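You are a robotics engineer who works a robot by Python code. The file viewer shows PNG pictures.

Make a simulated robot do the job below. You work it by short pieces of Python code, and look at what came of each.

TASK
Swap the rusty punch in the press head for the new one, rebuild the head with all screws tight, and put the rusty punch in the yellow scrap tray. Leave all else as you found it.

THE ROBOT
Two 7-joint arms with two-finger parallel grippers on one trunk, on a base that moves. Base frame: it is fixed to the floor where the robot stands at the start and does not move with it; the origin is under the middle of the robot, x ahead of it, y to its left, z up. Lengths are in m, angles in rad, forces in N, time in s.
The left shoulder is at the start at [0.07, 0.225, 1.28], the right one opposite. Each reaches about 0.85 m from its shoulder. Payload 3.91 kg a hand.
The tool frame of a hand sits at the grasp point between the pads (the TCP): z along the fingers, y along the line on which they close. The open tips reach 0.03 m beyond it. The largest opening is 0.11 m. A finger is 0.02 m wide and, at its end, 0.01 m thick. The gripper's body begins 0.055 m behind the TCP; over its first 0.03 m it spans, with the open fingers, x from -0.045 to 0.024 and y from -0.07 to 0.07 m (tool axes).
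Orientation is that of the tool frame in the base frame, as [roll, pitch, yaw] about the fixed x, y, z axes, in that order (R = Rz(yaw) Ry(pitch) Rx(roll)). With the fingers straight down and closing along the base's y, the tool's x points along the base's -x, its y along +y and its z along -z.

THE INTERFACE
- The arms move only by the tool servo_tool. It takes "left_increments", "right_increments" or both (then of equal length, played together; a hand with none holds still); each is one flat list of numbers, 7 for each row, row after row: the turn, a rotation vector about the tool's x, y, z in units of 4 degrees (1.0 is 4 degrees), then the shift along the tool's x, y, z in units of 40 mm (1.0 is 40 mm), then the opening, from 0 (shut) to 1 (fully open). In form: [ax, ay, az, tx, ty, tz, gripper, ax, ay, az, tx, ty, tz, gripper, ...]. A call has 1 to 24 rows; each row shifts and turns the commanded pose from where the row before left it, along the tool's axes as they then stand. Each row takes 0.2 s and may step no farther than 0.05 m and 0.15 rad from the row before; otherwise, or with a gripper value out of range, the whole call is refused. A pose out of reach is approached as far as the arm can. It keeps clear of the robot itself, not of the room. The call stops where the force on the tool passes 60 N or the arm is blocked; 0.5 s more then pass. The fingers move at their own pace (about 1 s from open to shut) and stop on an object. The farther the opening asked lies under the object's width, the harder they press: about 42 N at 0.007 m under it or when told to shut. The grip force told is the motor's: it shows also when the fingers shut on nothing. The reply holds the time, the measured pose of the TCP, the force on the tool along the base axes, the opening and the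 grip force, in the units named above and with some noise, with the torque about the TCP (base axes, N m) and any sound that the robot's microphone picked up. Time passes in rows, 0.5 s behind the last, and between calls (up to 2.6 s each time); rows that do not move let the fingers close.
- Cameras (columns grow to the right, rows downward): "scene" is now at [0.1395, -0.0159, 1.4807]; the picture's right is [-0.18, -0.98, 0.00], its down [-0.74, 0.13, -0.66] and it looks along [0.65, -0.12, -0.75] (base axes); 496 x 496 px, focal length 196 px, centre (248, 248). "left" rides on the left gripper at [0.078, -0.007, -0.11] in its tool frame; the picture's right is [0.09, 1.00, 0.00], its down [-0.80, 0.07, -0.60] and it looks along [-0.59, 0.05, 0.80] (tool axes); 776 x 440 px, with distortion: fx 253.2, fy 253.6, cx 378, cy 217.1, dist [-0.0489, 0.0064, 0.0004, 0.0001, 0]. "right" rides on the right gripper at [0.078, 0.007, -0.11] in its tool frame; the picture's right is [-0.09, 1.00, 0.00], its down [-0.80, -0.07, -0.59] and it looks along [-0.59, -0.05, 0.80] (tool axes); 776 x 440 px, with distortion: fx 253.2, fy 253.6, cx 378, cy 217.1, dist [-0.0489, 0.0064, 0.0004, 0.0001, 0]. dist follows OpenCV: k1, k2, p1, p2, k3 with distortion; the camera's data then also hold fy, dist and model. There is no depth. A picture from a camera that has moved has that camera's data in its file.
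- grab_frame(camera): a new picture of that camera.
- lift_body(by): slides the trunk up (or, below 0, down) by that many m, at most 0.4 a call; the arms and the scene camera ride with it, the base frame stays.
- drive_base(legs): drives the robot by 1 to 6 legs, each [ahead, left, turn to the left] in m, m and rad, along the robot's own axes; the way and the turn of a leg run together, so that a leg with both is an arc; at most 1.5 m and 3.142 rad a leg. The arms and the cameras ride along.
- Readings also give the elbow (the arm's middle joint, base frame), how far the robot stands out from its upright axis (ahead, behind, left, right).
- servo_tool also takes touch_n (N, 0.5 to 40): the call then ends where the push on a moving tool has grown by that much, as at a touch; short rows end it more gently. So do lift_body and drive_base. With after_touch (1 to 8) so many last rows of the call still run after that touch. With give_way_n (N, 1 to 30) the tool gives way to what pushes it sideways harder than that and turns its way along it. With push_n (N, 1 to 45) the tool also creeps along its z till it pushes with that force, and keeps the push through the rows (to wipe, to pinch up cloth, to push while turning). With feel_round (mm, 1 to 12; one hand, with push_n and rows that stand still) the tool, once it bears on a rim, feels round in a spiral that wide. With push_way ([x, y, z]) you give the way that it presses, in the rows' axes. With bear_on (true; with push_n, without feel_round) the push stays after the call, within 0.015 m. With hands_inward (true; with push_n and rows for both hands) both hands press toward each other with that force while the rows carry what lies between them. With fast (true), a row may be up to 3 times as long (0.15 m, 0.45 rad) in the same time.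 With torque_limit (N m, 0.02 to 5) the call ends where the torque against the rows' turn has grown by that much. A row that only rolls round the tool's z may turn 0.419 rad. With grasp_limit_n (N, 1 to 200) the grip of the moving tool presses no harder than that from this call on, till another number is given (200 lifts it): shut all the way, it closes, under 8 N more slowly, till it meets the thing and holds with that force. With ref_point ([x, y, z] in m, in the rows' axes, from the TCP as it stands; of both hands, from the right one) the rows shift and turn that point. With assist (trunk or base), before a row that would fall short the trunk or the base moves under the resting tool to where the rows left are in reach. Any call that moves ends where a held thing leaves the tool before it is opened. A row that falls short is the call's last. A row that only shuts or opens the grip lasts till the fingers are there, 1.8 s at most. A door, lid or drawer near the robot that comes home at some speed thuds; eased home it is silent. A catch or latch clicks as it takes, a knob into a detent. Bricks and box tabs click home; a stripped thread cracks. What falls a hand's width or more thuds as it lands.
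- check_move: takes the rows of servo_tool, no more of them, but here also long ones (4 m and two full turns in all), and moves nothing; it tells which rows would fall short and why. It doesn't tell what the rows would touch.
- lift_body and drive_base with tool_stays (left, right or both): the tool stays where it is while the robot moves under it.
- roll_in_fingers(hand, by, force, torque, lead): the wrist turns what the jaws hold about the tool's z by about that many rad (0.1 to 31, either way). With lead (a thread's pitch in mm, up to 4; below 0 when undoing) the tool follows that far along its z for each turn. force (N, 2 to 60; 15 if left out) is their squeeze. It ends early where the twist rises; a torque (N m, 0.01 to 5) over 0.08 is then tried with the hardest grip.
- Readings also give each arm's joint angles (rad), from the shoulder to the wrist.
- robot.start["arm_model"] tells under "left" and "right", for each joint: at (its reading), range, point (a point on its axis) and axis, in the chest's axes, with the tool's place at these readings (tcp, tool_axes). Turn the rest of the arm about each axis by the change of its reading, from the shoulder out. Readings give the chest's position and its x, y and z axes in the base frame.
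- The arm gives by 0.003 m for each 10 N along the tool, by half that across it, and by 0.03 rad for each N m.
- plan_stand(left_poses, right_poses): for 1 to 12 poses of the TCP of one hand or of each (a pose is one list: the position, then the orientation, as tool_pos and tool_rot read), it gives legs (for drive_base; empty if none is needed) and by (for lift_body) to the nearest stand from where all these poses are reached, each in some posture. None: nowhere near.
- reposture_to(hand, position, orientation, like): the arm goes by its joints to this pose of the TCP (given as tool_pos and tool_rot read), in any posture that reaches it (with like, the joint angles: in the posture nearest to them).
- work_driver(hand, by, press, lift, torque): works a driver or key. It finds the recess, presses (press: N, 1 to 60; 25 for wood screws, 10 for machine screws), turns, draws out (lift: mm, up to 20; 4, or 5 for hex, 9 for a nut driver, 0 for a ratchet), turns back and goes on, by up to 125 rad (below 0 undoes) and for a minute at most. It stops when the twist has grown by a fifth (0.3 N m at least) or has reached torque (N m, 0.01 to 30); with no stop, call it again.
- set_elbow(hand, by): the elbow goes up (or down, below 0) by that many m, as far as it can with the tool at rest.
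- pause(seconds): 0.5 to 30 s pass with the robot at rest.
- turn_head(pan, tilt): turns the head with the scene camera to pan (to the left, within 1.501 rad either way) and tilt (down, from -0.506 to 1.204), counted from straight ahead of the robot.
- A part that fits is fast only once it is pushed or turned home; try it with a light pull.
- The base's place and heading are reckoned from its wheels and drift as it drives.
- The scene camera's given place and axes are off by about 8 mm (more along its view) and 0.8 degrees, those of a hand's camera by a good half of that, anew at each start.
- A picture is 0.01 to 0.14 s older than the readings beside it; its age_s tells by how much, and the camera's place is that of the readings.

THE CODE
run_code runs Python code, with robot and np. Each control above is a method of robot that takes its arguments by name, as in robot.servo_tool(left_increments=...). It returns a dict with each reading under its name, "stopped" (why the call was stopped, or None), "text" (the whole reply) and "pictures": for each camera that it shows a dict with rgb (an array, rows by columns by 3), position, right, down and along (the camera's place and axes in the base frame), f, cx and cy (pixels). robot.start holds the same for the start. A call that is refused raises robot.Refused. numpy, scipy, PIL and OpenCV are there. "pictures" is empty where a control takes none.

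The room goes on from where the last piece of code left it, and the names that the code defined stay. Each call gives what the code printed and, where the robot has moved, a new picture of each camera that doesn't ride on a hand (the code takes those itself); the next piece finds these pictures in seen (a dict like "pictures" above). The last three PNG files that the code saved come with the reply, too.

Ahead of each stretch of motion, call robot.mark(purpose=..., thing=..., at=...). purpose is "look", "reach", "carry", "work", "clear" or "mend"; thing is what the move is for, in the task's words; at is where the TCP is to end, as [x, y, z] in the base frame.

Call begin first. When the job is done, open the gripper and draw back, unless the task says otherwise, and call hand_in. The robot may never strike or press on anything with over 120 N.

Request:
begin()

```text
The code runs in /workdir/runs/start0.
time_s: 0.0
left_tool_pos: [0.4736, 0.1292, 1.1324]
left_tool_rot: [3.142, -0.004, 3.141]
left_force: [0.5, -0.2, -0.6]
left_wrist_torque: [0.02, 0.0, -0.01]
left_opening: 0.1101
left_gripper_force: 0.0
left_joint angles: [2.114, 0.553, -1.888, 1.773, -1.461, 0.442, 2.742]
left_elbow: [0.3001, 0.3631, 1.4149]
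right_tool_pos: [0.3844, -0.2209, 1.1343]
right_tool_rot: [3.141, 0.002, 3.141]
right_force: [-0.2, -0.2, 0.2]
right_wrist_torque: [0.0, 0.03, -0.01]
right_opening: 0.11
right_gripper_force: 0.0
right_joint angles: [-0.414, 2.384, 0.653, 2.239, -1.115, 0.59, 2.815]
right_elbow: [0.1758, -0.4228, 1.479]
trunk travel left (down, up): [-0.775, 0.165]
robot x, y, heading: [0.0016, -0.0023, 0.0]
stands out: [0.523, 0.265, 0.438, 0.501]
chest position: [0.0044, -0.0016, 1.2793]
chest axes: [[1.0, 0.0, -0.0038], [0.0, 1.0, 0.0004], [0.0038, -0.0004, 1.0]]
head pan, tilt: [-0.18, 0.845]
at 0 s; pictures: scene
```

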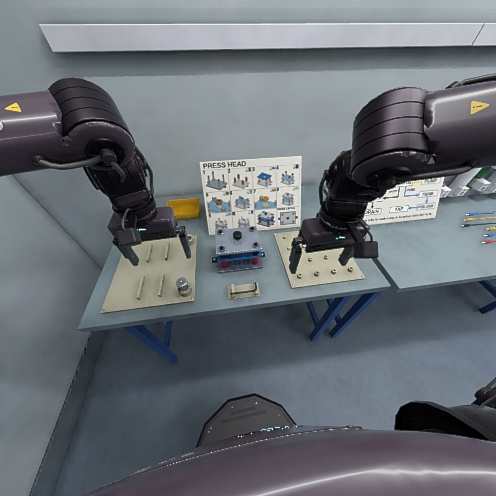

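```python
from PIL import Image
import cv2, json
print({k:v for k,v in robot.start.items() if k not in ('pictures','text')})
def save(p,name,s=1,box=None):
    im=Image.fromarray(np.asarray(p['rgb']).astype(np.uint8))
    if box: im=im.crop(box)
    if s!=1: im=im.resize((int(im.width*s),int(im.height*s)),Image.BICUBIC)
    im.save(name)
def grab(c):
    r=robot.grab_frame(camera=c)
    return r['pictures'][c]
P={c:grab(c) for c in ['scene','left','right']}
for c in P: print(c,{k:v for k,v in P[c].items() if k!='rgb'})
save(P['scene'],'s.png',4,(80,140,400,340))
save(P['left'],'l.png',2)
save(P['right'],'r.png',2)
```

```text
{'stopped': None, 'time_s': 0.0, 'left_tool_pos': [0.4736, 0.1292, 1.1324], 'left_tool_rot': [3.142, -0.004, 3.141], 'left_force': [0.5, -0.2, -0.6], 'left_wrist_torque': [0.02, 0.0, -0.01], 'left_opening': 0.1101, 'left_gripper_force': 0.0, 'left_joint angles': [2.114, 0.553, -1.888, 1.773, -1.461, 0.442, 2.742], 'left_elbow': [0.3001, 0.3631, 1.4149], 'right_tool_pos': [0.3844, -0.2209, 1.1343], 'right_tool_rot': [3.141, 0.002, 3.141], 'right_force': [-0.2, -0.2, 0.2], 'right_wrist_torque': [0.0, 0.03, -0.01], 'right_opening': 0.11, 'right_gripper_force': 0.0, 'right_joint angles': [-0.414, 2.384, 0.653, 2.239, -1.115, 0.59, 2.815], 'right_elbow': [0.1758, -0.4228, 1.479], 'trunk travel left (down, up)': [-0.775, 0.165], 'robot x, y, heading': [0.0016, -0.0023, 0.0], 'stands out': [0.523, 0.265, 0.438, 0.501], 'chest position': [0.0044, -0.0016, 1.2793], 'chest axes': [[1.0, 0.0, -0.0038], [0.0, 1.0, 0.0004], [0.0038, -0.0004, 1.0]], 'head pan, tilt': [-0.18, 0.845], 'arm_model': {'left': {'at': [2.11412, 0.55292, -1.88845, 1.77256, -1.46136, 0.44087, 2.74139], 'range': [[-1.15192, 2.96706], [-0.40143, 2.56563], [-2.56563, 2.56563], [0.03491, 2.51327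], [-1.46608, 1.46608], [-2.00713, 2.00713], [-3.00197, 3.00197]], 'point': [[0.0652, 0.1556, 0.0004], [0.0652, 0.2256, 0.0003], [0.1306, 0.2728, 0.0402], [0.295, 0.367, 0.133], [0.4344, 0.1183, 0.1144], [0.4643, 0.1307, 0.0468], [0.4647, 0.1307, -0.0082]], 'axis': [[0.0, -1.0, 0.0004], [-0.5203, 0.0004, 0.854], [-0.7268, -0.5253, -0.4425], [0.3541, 0.2655, -0.8967], [-0.83, -0.3526, -0.4322], [-0.3897, 0.9209, -0.0029], [-0.0066, 0.0004, 1.0]], 'slides': [False, False, False, False, False, False, False], 'tcp': [0.4656, 0.1307, -0.1432], 'tool_axes': [[-1.0, -0.0002, -0.0066], [-0.0002, 1.0, -0.0004], [0.0066, -0.0004, -1.0]]}, 'right': {'at': [-0.41364, 2.38325, 0.65206, 2.23996, -1.11509, 0.59062, 2.81591], 'range': [[-1.15192, 2.96706], [-0.40143, 2.56563], [-2.56563, 2.56563], [0.03491, 2.51327], [-1.46608, 1.46608], [-2.00713, 2.00713], [-3.00197, 3.00197]], 'point': [[0.0652, -0.1544, 0.0005], [0.0652, -0.2244, 0.0005], [0.0912, -0.2863, 0.0605], [0.1699, -0.4219, 0.2017], [0.3345, -0.2072, 0.1099], [0.3746, -0.2206, 0.0479], [0.375, -0.2206, -0.0071]], 'axis': [[0.0, -1.0, 0.0004], [-0.9171, 0.0002, 0.3986], [0.2894, -0.6874, 0.6662], [-0.3387, 0.5774, 0.7429], [0.7823, -0.2658, 0.5633], [0.3204, 0.9473, 0.0022], [0.0081, -0.0005, -1.0]], 'slides': [False, False, False, False, False, False, False], 'tcp': [0.3761, -0.2206, -0.1421], 'tool_axes': [[-1.0, 0.0005, -0.0081], [0.0005, 1.0, -0.0005], [0.0081, -0.0005, -1.0]]}}}
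scene {'position': array([ 0.1395, -0.0159,  1.4807]), 'right': array([-1.783e-01, -9.840e-01,  2.000e-04]), 'down': array([-0.7388,  0.1337, -0.6605]), 'along': array([ 0.6499, -0.118 , -0.7508]), 'f': 196.5, 'cx': 248.0, 'cy': 248.0, 'age_s': 0.023}
left {'position': array([0.3959, 0.1235, 1.243 ]), 'right': array([-8.750e-02,  9.962e-01, -7.000e-04]), 'down': array([0.8011, 0.0708, 0.5943]), 'along': array([ 0.5921,  0.0514, -0.8042]), 'f': 253.2, 'cx': 378.0, 'cy': 217.1, 'fy': 253.6, 'dist': array([-0.0489,  0.0064,  0.0004,  0.0001,  0.    ]), 'model': 'radial', 'age_s': 0.034}
right {'position': array([ 0.3067, -0.216 ,  1.2445]), 'right': array([0.0886, 0.9961, 0.0016]), 'down': array([ 0.8009, -0.0722,  0.5944]), 'along': array([ 0.5922, -0.0514, -0.8042]), 'f': 253.2, 'cx': 378.0, 'cy': 217.1, 'fy': 253.6, 'dist': array([-0.0489,  0.0064,  0.0004,  0.0001,  0.    ]), 'model': 'radial', 'age_s': 0.019}
at 0 s; pictures: s.png, l.png, r.png
```

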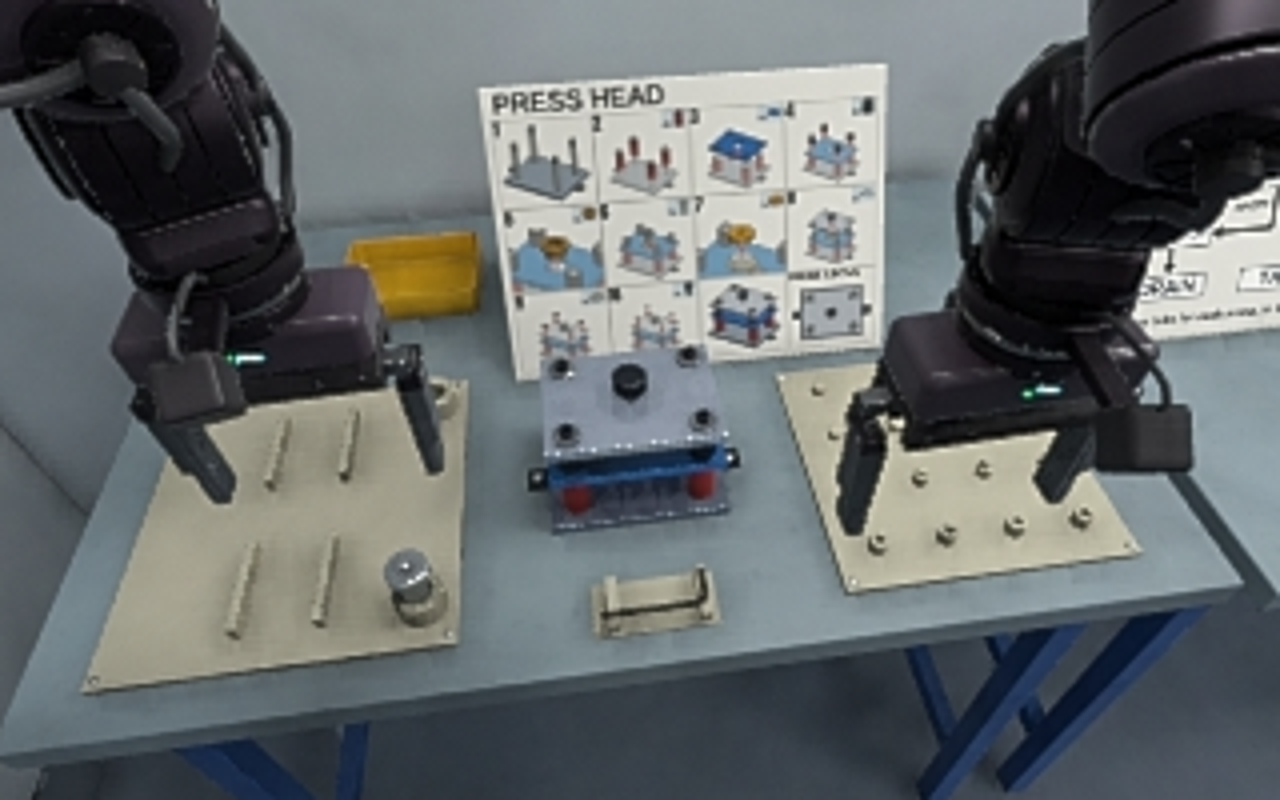

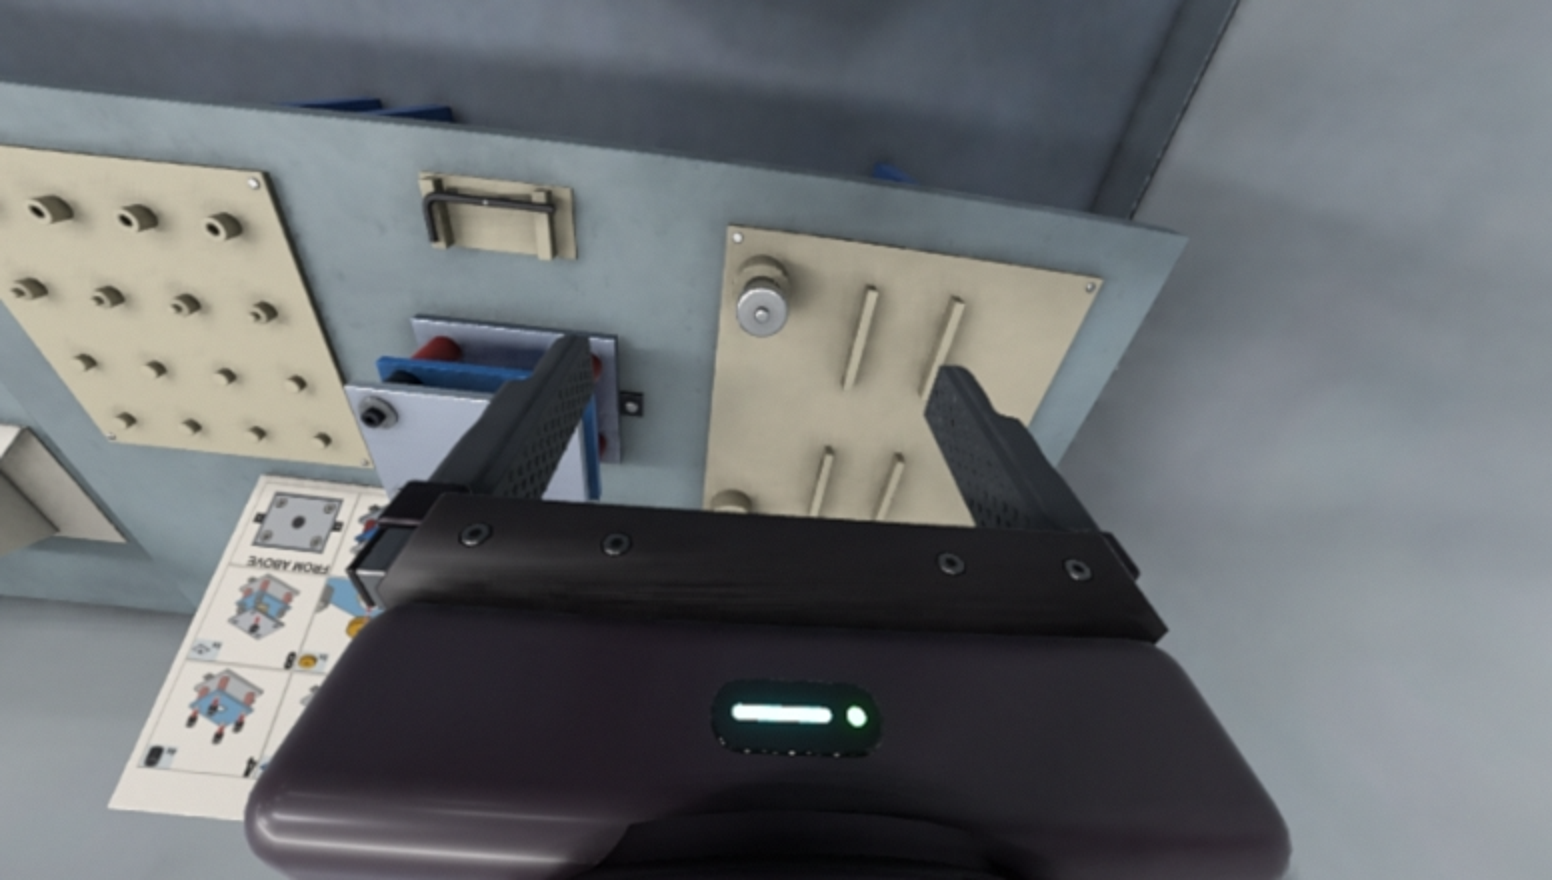

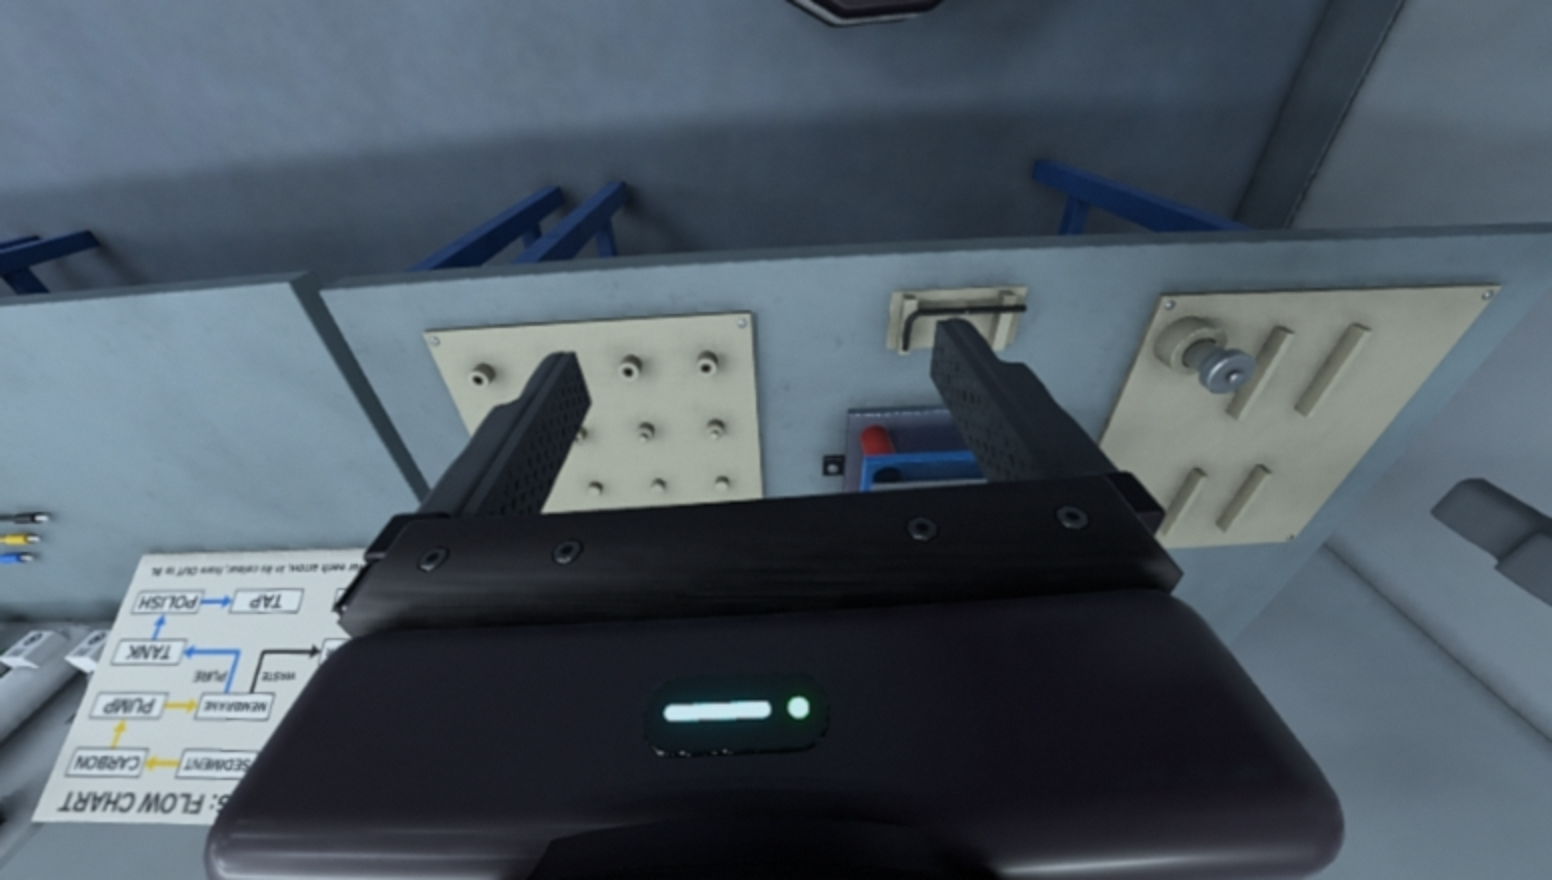

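```python
def avg(c,n=8):
    ps=[grab(c) for i in range(n)]
    p=dict(ps[-1]); p['rgb']=np.mean([q['rgb'].astype(float) for q in ps],0)
    return p
def save(p,name,s=1,box=None,rot=False):
    im=Image.fromarray(np.clip(np.asarray(p['rgb']),0,255).astype(np.uint8))
    if box: im=im.crop(box)
    if s!=1: im=im.resize((int(im.width*s),int(im.height*s)),Image.LANCZOS)
    if rot: im=im.rotate(180)
    im.save(name)
P0={c:avg(c,10) for c in ['scene','left','right']}
save(P0['scene'],'s.png',12,(195,150,310,245))
save(P0['scene'],'s2.png',12,(195,215,290,310))
save(P0['left'],'l.png',6,(40,140,340,420),rot=True)
```

```text
at 0 s; pictures: s.png, s2.png, l.png
```

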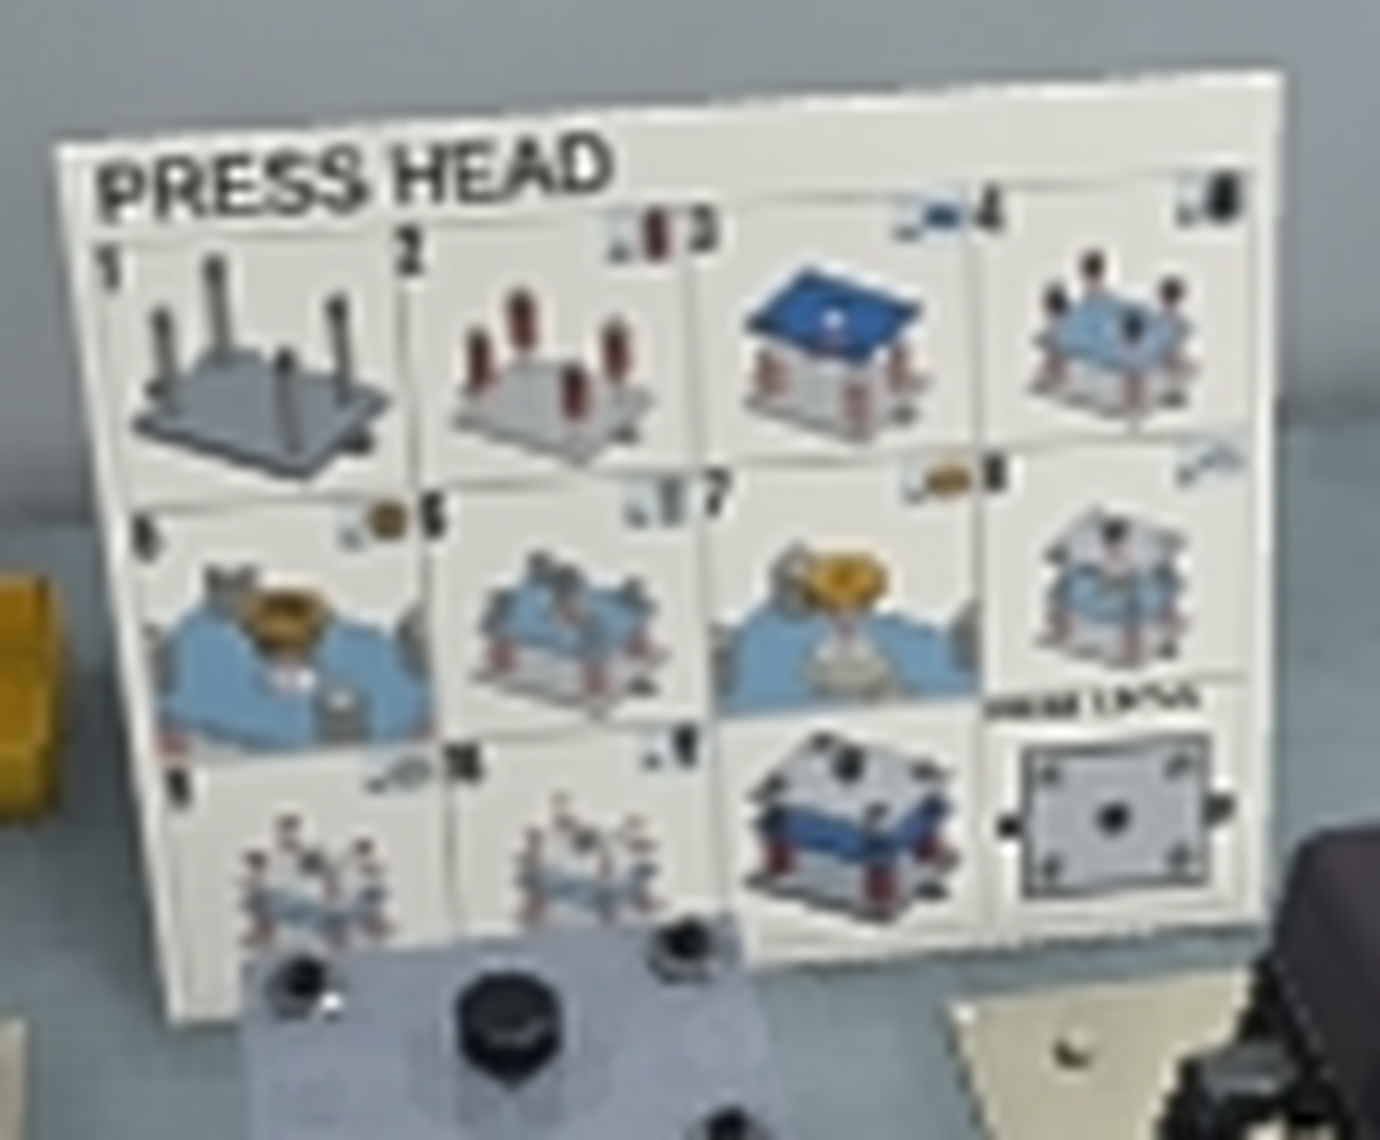

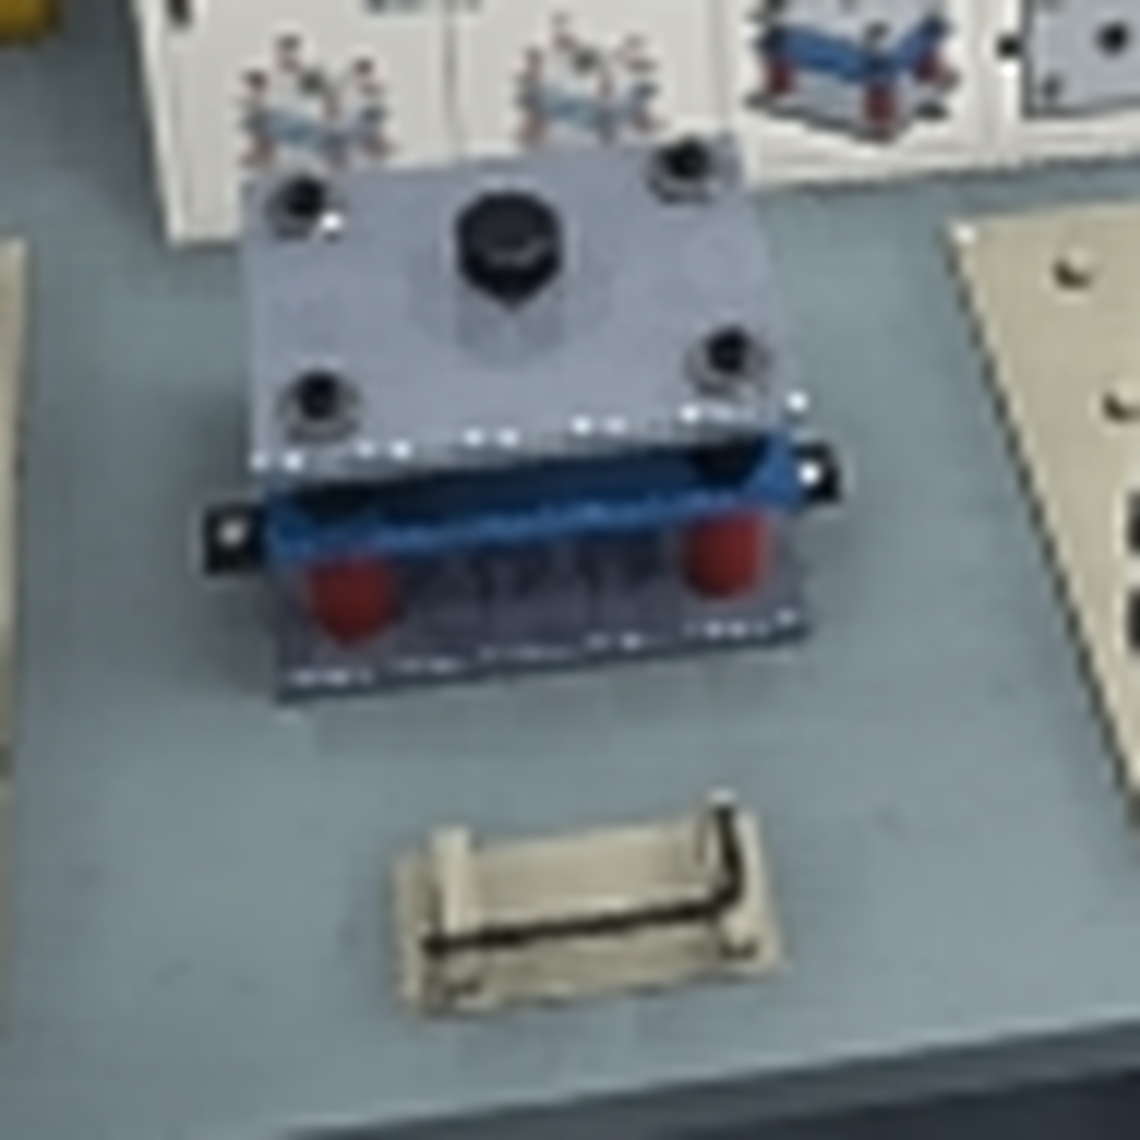

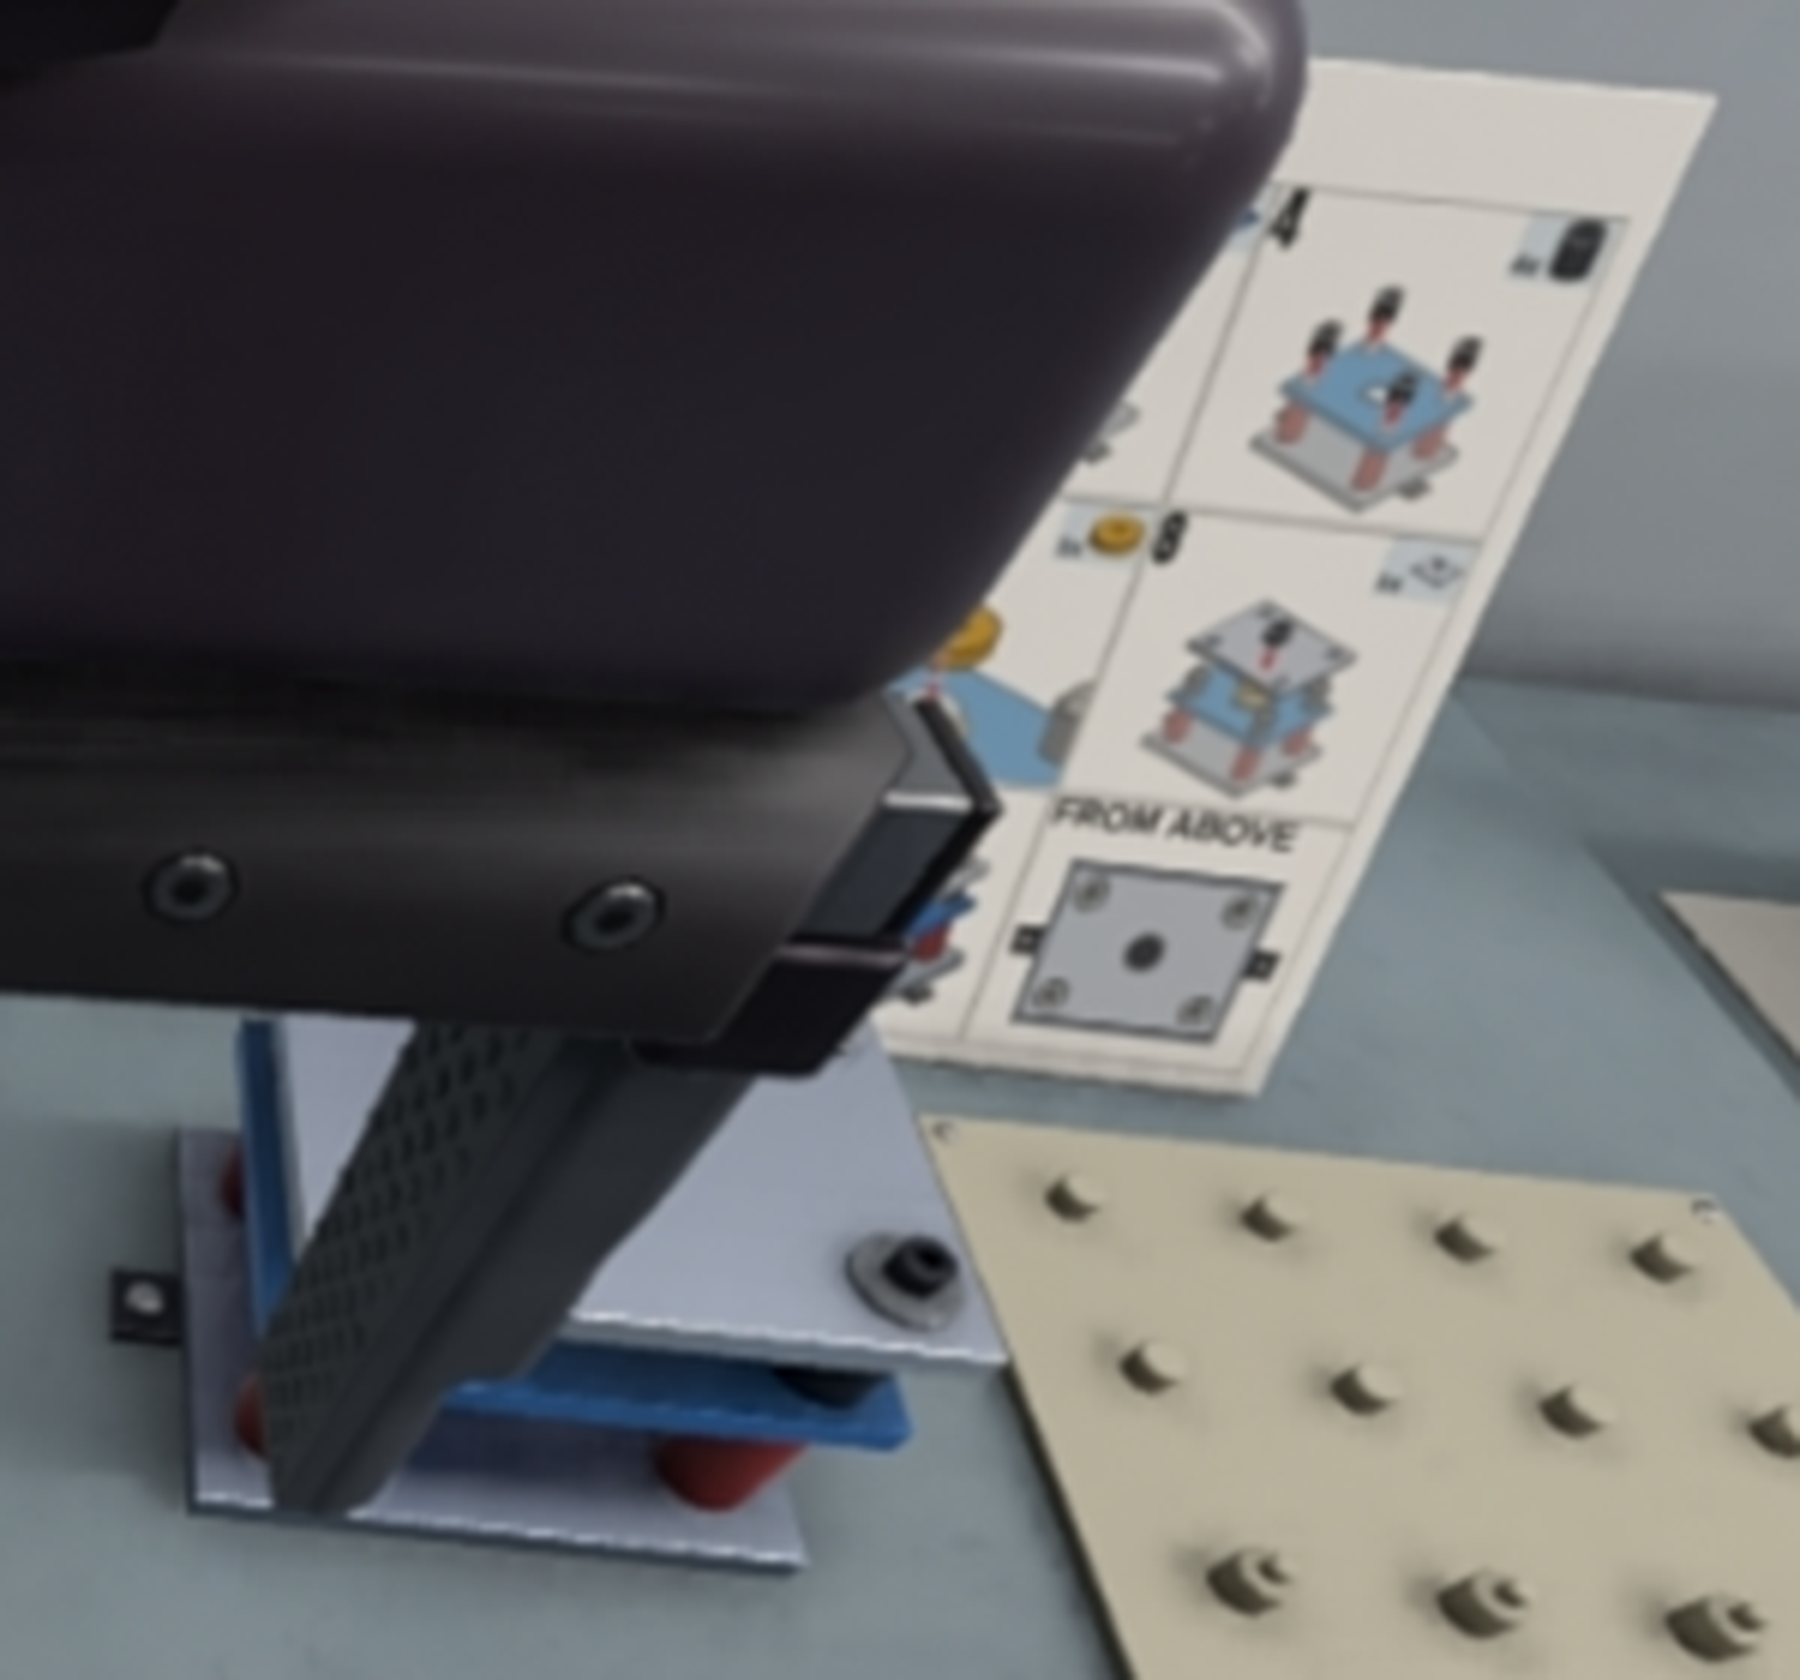

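```python
from scipy.spatial.transform import Rotation as Rot
np.set_printoptions(precision=4,suppress=True,linewidth=160)
def camR(p):
    R=np.array([p['right'],p['down'],p['along']],float).T
    u,s,vt=np.linalg.svd(R); return u@vt
def K(p): return np.array([[p['f'],0,p['cx']],[0,p.get('fy',p['f']),p['cy']],[0,0,1.]])
def D(p): return np.array(p.get('dist',np.zeros(5)),float)
def ray(p,uv):
    n=cv2.undistortPointsIter(np.array([[uv]],float),K(p),D(p),None,None,(3,50,1e-10))[0,0]
    d=camR(p)@np.array([n[0],n[1],1.]); return np.array(p['position'],float),d/np.linalg.norm(d)
def proj(p,X):
    X=np.atleast_2d(np.array(X,float))
    c=(X-np.array(p['position']))@camR(p)
    uv=cv2.projectPoints(c,np.zeros(3),np.zeros(3),K(p),D(p))[0][:,0]
    return uv if len(uv)>1 else uv[0]
def onz(p,uv,z):
    o,d=ray(p,uv); return o+d*(z-o[2])/d[2]
def tri(obs):
    A=np.zeros((3,3));b=np.zeros(3)
    for p,uv in obs:
        o,d=ray(p,uv);M=np.eye(3)-np.outer(d,d);A+=M;b+=M@o
    X=np.linalg.solve(A,b)
    return X,[np.round(proj(p,X)-np.array(uv),1) for p,uv in obs]
S,L,Rr=P0['scene'],P0['left'],P0['right']
s=lambda x,y:(x/4+80-.5,y/4+140-.5)
h=lambda x,y:(x/2-.5,y/2-.5)
pts={'lmat nr':[(S,s(449,634)),(L,h(737,237)),(Rr,h(1168,304))],
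'lmat nl':[(S,s(94,681)),(L,h(1090,287)),(Rr,h(1487,295))],
'rmat nl':[(S,s(853,583)),(L,h(253,183)),(Rr,h(742,323))],
'punch top':[(S,s(408,567)),(L,h(762,314)),(Rr,h(1234,377))],
'screw nr':[(S,s(703,417)),(L,h(373,417))],
'holder1':[(S,s(878,542)),(L,h(217,227)),(Rr,h(707,366))],
'holder2':[(S,s(947,533)),(L,h(130,219)),(Rr,h(629,369))],
'tab l':[(S,s(537,477)),(L,h(631,407))],
'tab r':[(S,s(731,458)),(Rr,h(833,467))],
'key end':[(S,s(603,615)),(L,h(555,209)),(Rr,h(1026,308))],
'key short end':[(S,s(702,568)),(L,h(435,241)),(Rr,h(905,350))],
}
for k,v in pts.items(): print(k,*tri(v))
save(P0['left'],'l.png',10,(190,70,310,150),rot=True)
save(P0['right'],'r.png',10,(430,130,530,190),rot=True)
save(P0['right'],'r2.png',10,(560,140,680,220),rot=True)
```

```text
lmat nr [0.4986 0.1199 0.8423] [array([ 0.4, -0.8]), array([ 2. , -3.4]), array([-0.9,  1.7])]
lmat nl [0.5118 0.4187 0.8365] [array([ 1., -1.]), array([ 4.2, -2.7]), array([-2.9,  1.1])]
rmat nl [ 0.4853 -0.2461  0.8419] [array([-0.5, -0.8]), array([ 0.3, -3.2]), array([-1.2,  0.9])]
punch top [0.5308 0.1408 0.9105] [array([ 0.2, -1.1]), array([ 1.6, -3.5]), array([-1. ,  0.8])]
screw nr [ 0.613  -0.1287  0.9551] [array([ 0. , -0.6]), array([ 0.5, -1.5])]
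holder1 [ 0.5169 -0.2797  0.8538] [array([-0.5, -0.7]), array([ 0.3, -2.6]), array([-1. ,  0.6])]
holder2 [ 0.5152 -0.3492  0.8522] [array([-0.4, -0.6]), array([ 0.4, -2.6]), array([-0.9,  1. ])]
tab l [0.6567 0.0315 0.8519] [array([ 0.2, -1.1]), array([ 0.9, -2.2])]
tab r [ 0.6433 -0.1677  0.8498] [array([-0. , -0.2]), array([ 0. , -0.4])]
key end [ 0.4852 -0.0135  0.8578] [array([-0.5, -0.9]), array([ 0.4, -3.8]), array([-1.5,  1.3])]
key short end [ 0.516  -0.1088  0.8567] [array([-0.5, -0.5]), array([ 0.1, -2.8]), array([-1. ,  1.2])]
at 0 s; pictures: l.png, r.png, r2.png
```

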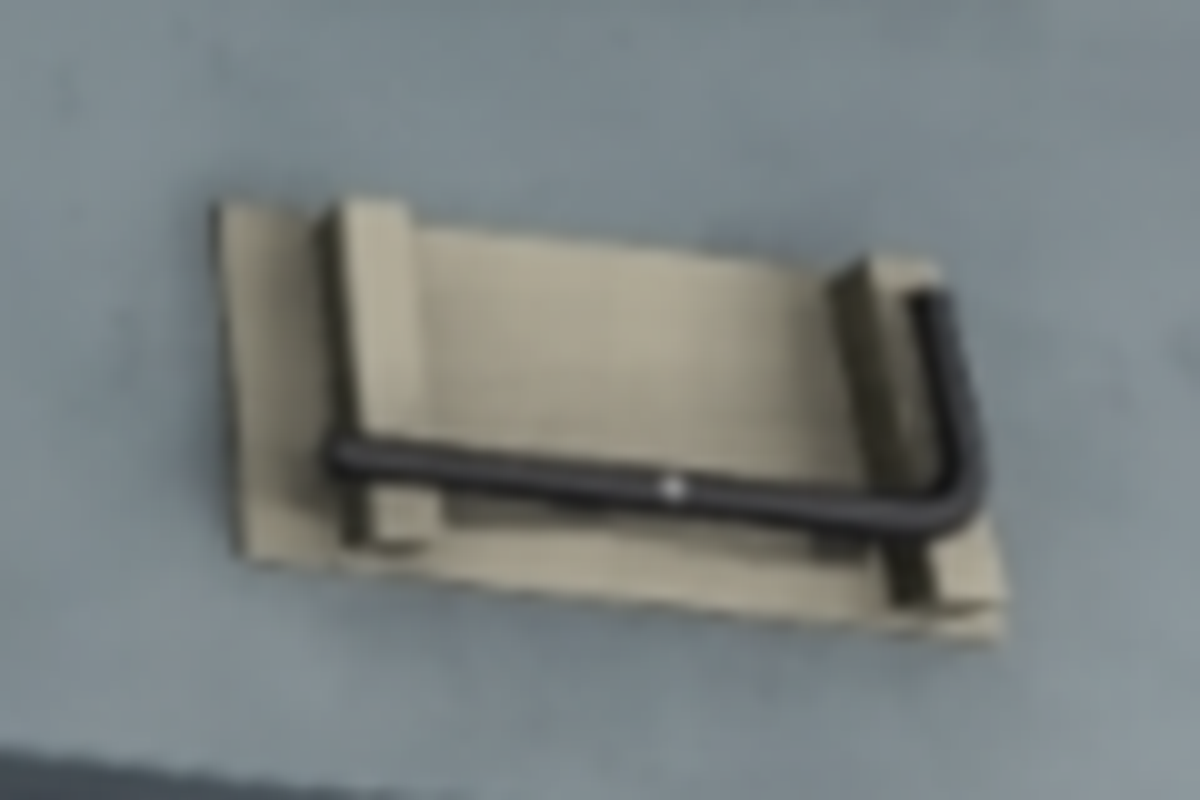

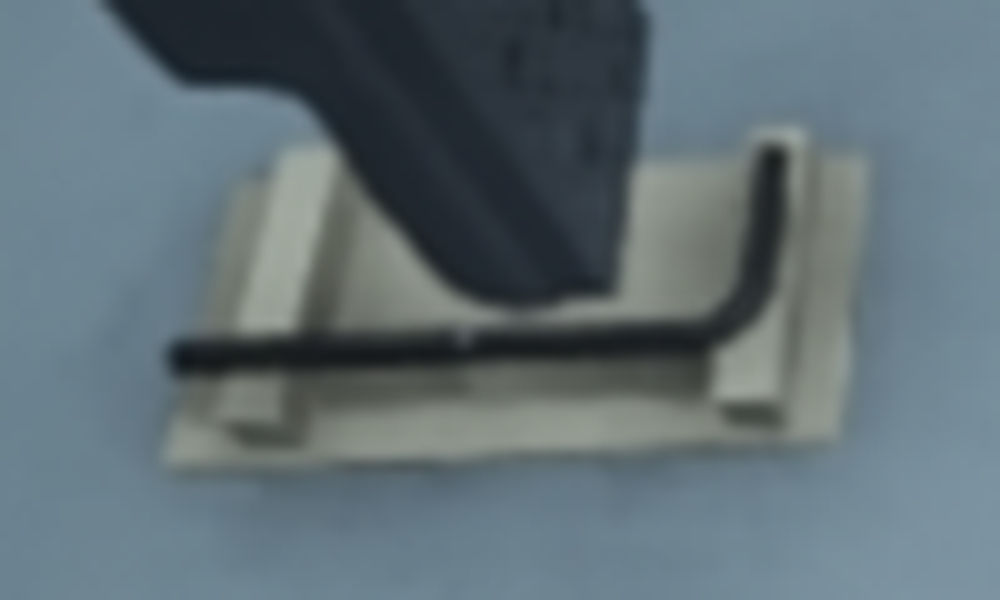

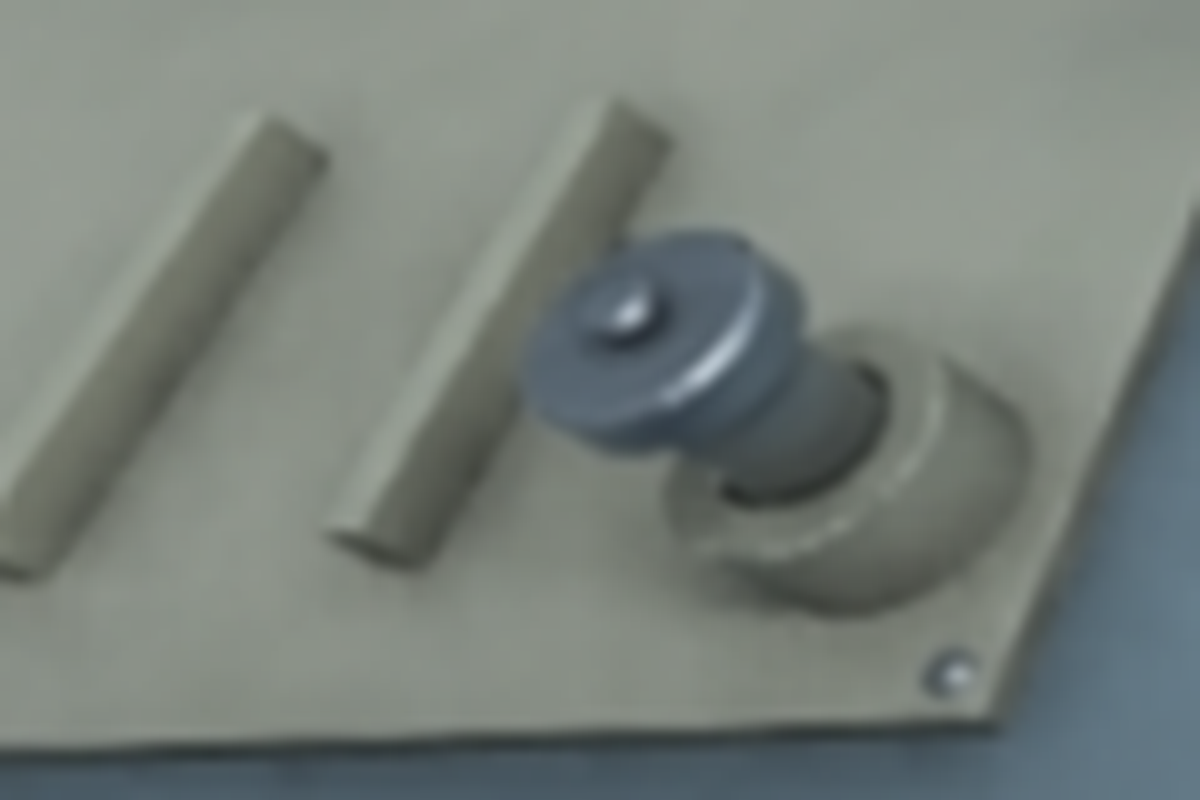

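```python
import time
for n,uv in {'tray fl':s(352,240),'tray fr':s(478,232),'tray nr':s(478,262),'tray nr bot':s(478,312),'tray nl bot':s(385,318),'tab nl':(79,329),'tab nr':(389,285),'sheet bl':s(515,380),'sheet br':s(880,347),'disc rest':s(440,390),'lmat fr':s(462,385)}.items():
    print(n,onz(S,uv,0.84),onz(S,uv,0.88))
for n,uv in {'leg l':(172,361),'leg r':(314,340),'leg r2':(332,334),'base front':(250,395),'base fl':(222,405),'base fr':(283,407),'wall':(85,340),'wall2':(50,480)}.items():
    print(n,onz(S,uv,0.0),onz(S,uv,0.25))
print('edge L',onz(L,h(600,148),0.84),onz(L,h(100,92),0.84),'edge R',onz(Rr,h(900,254),0.84))
save(S,'s.png',3)
save(S,'s2.png',12,(150,185,230,260))
```

```text
tray fl [1.1261 0.2589 0.84  ] [1.0645 0.2417 0.88  ]
tray fr [1.1144 0.0867 0.84  ] [1.0535 0.0803 0.88  ]
tray nr [1.0441 0.0878 0.84  ] [0.9876 0.0813 0.88  ]
tray nr bot [0.939  0.0895 0.84  ] [0.8891 0.0829 0.88  ]
tray nl bot [0.948  0.2038 0.84  ] [0.8975 0.1901 0.88  ]
tab nl [0.4518 0.4746 0.84  ] [0.4323 0.444  0.88  ]
tab nr [ 0.4198 -0.6008  0.84  ] [ 0.4023 -0.5643  0.88  ]
sheet bl [0.8086 0.0494 0.84  ] [0.7668 0.0453 0.88  ]
sheet br [ 0.7871 -0.3853  0.84  ] [ 0.7467 -0.3622  0.88  ]
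disc rest [0.8075 0.1344 0.84  ] [0.7658 0.125  0.88  ]
lmat fr [0.8112 0.1097 0.84  ] [0.7693 0.1018 0.88  ]
leg l [0.5245 0.4287 0.    ] [0.4595 0.3536 0.25  ]
leg r [ 0.4805 -0.5549  0.    ] [ 0.4229 -0.4639  0.25  ]
leg r2 [ 0.496  -0.6995  0.    ] [ 0.4358 -0.5841  0.25  ]
base front [ 0.253  -0.0491  0.    ] [ 0.2338 -0.0435  0.25  ]
base fl [0.2359 0.122  0.    ] [0.2196 0.0987 0.25  ]
base fr [ 0.1629 -0.2291  0.    ] [ 0.159  -0.1931  0.25  ]
wall [0.7706 1.0467 0.    ] [0.6641 0.8673 0.25  ]
wall2 [0.0982 0.9817 0.    ] [0.1052 0.8133 0.25  ]
edge L [0.4509 0.0164 0.84  ] [ 0.4359 -0.3344  0.84  ] edge R [ 0.4371 -0.1132  0.84  ]
at 0 s; pictures: s.png, s2.png
```

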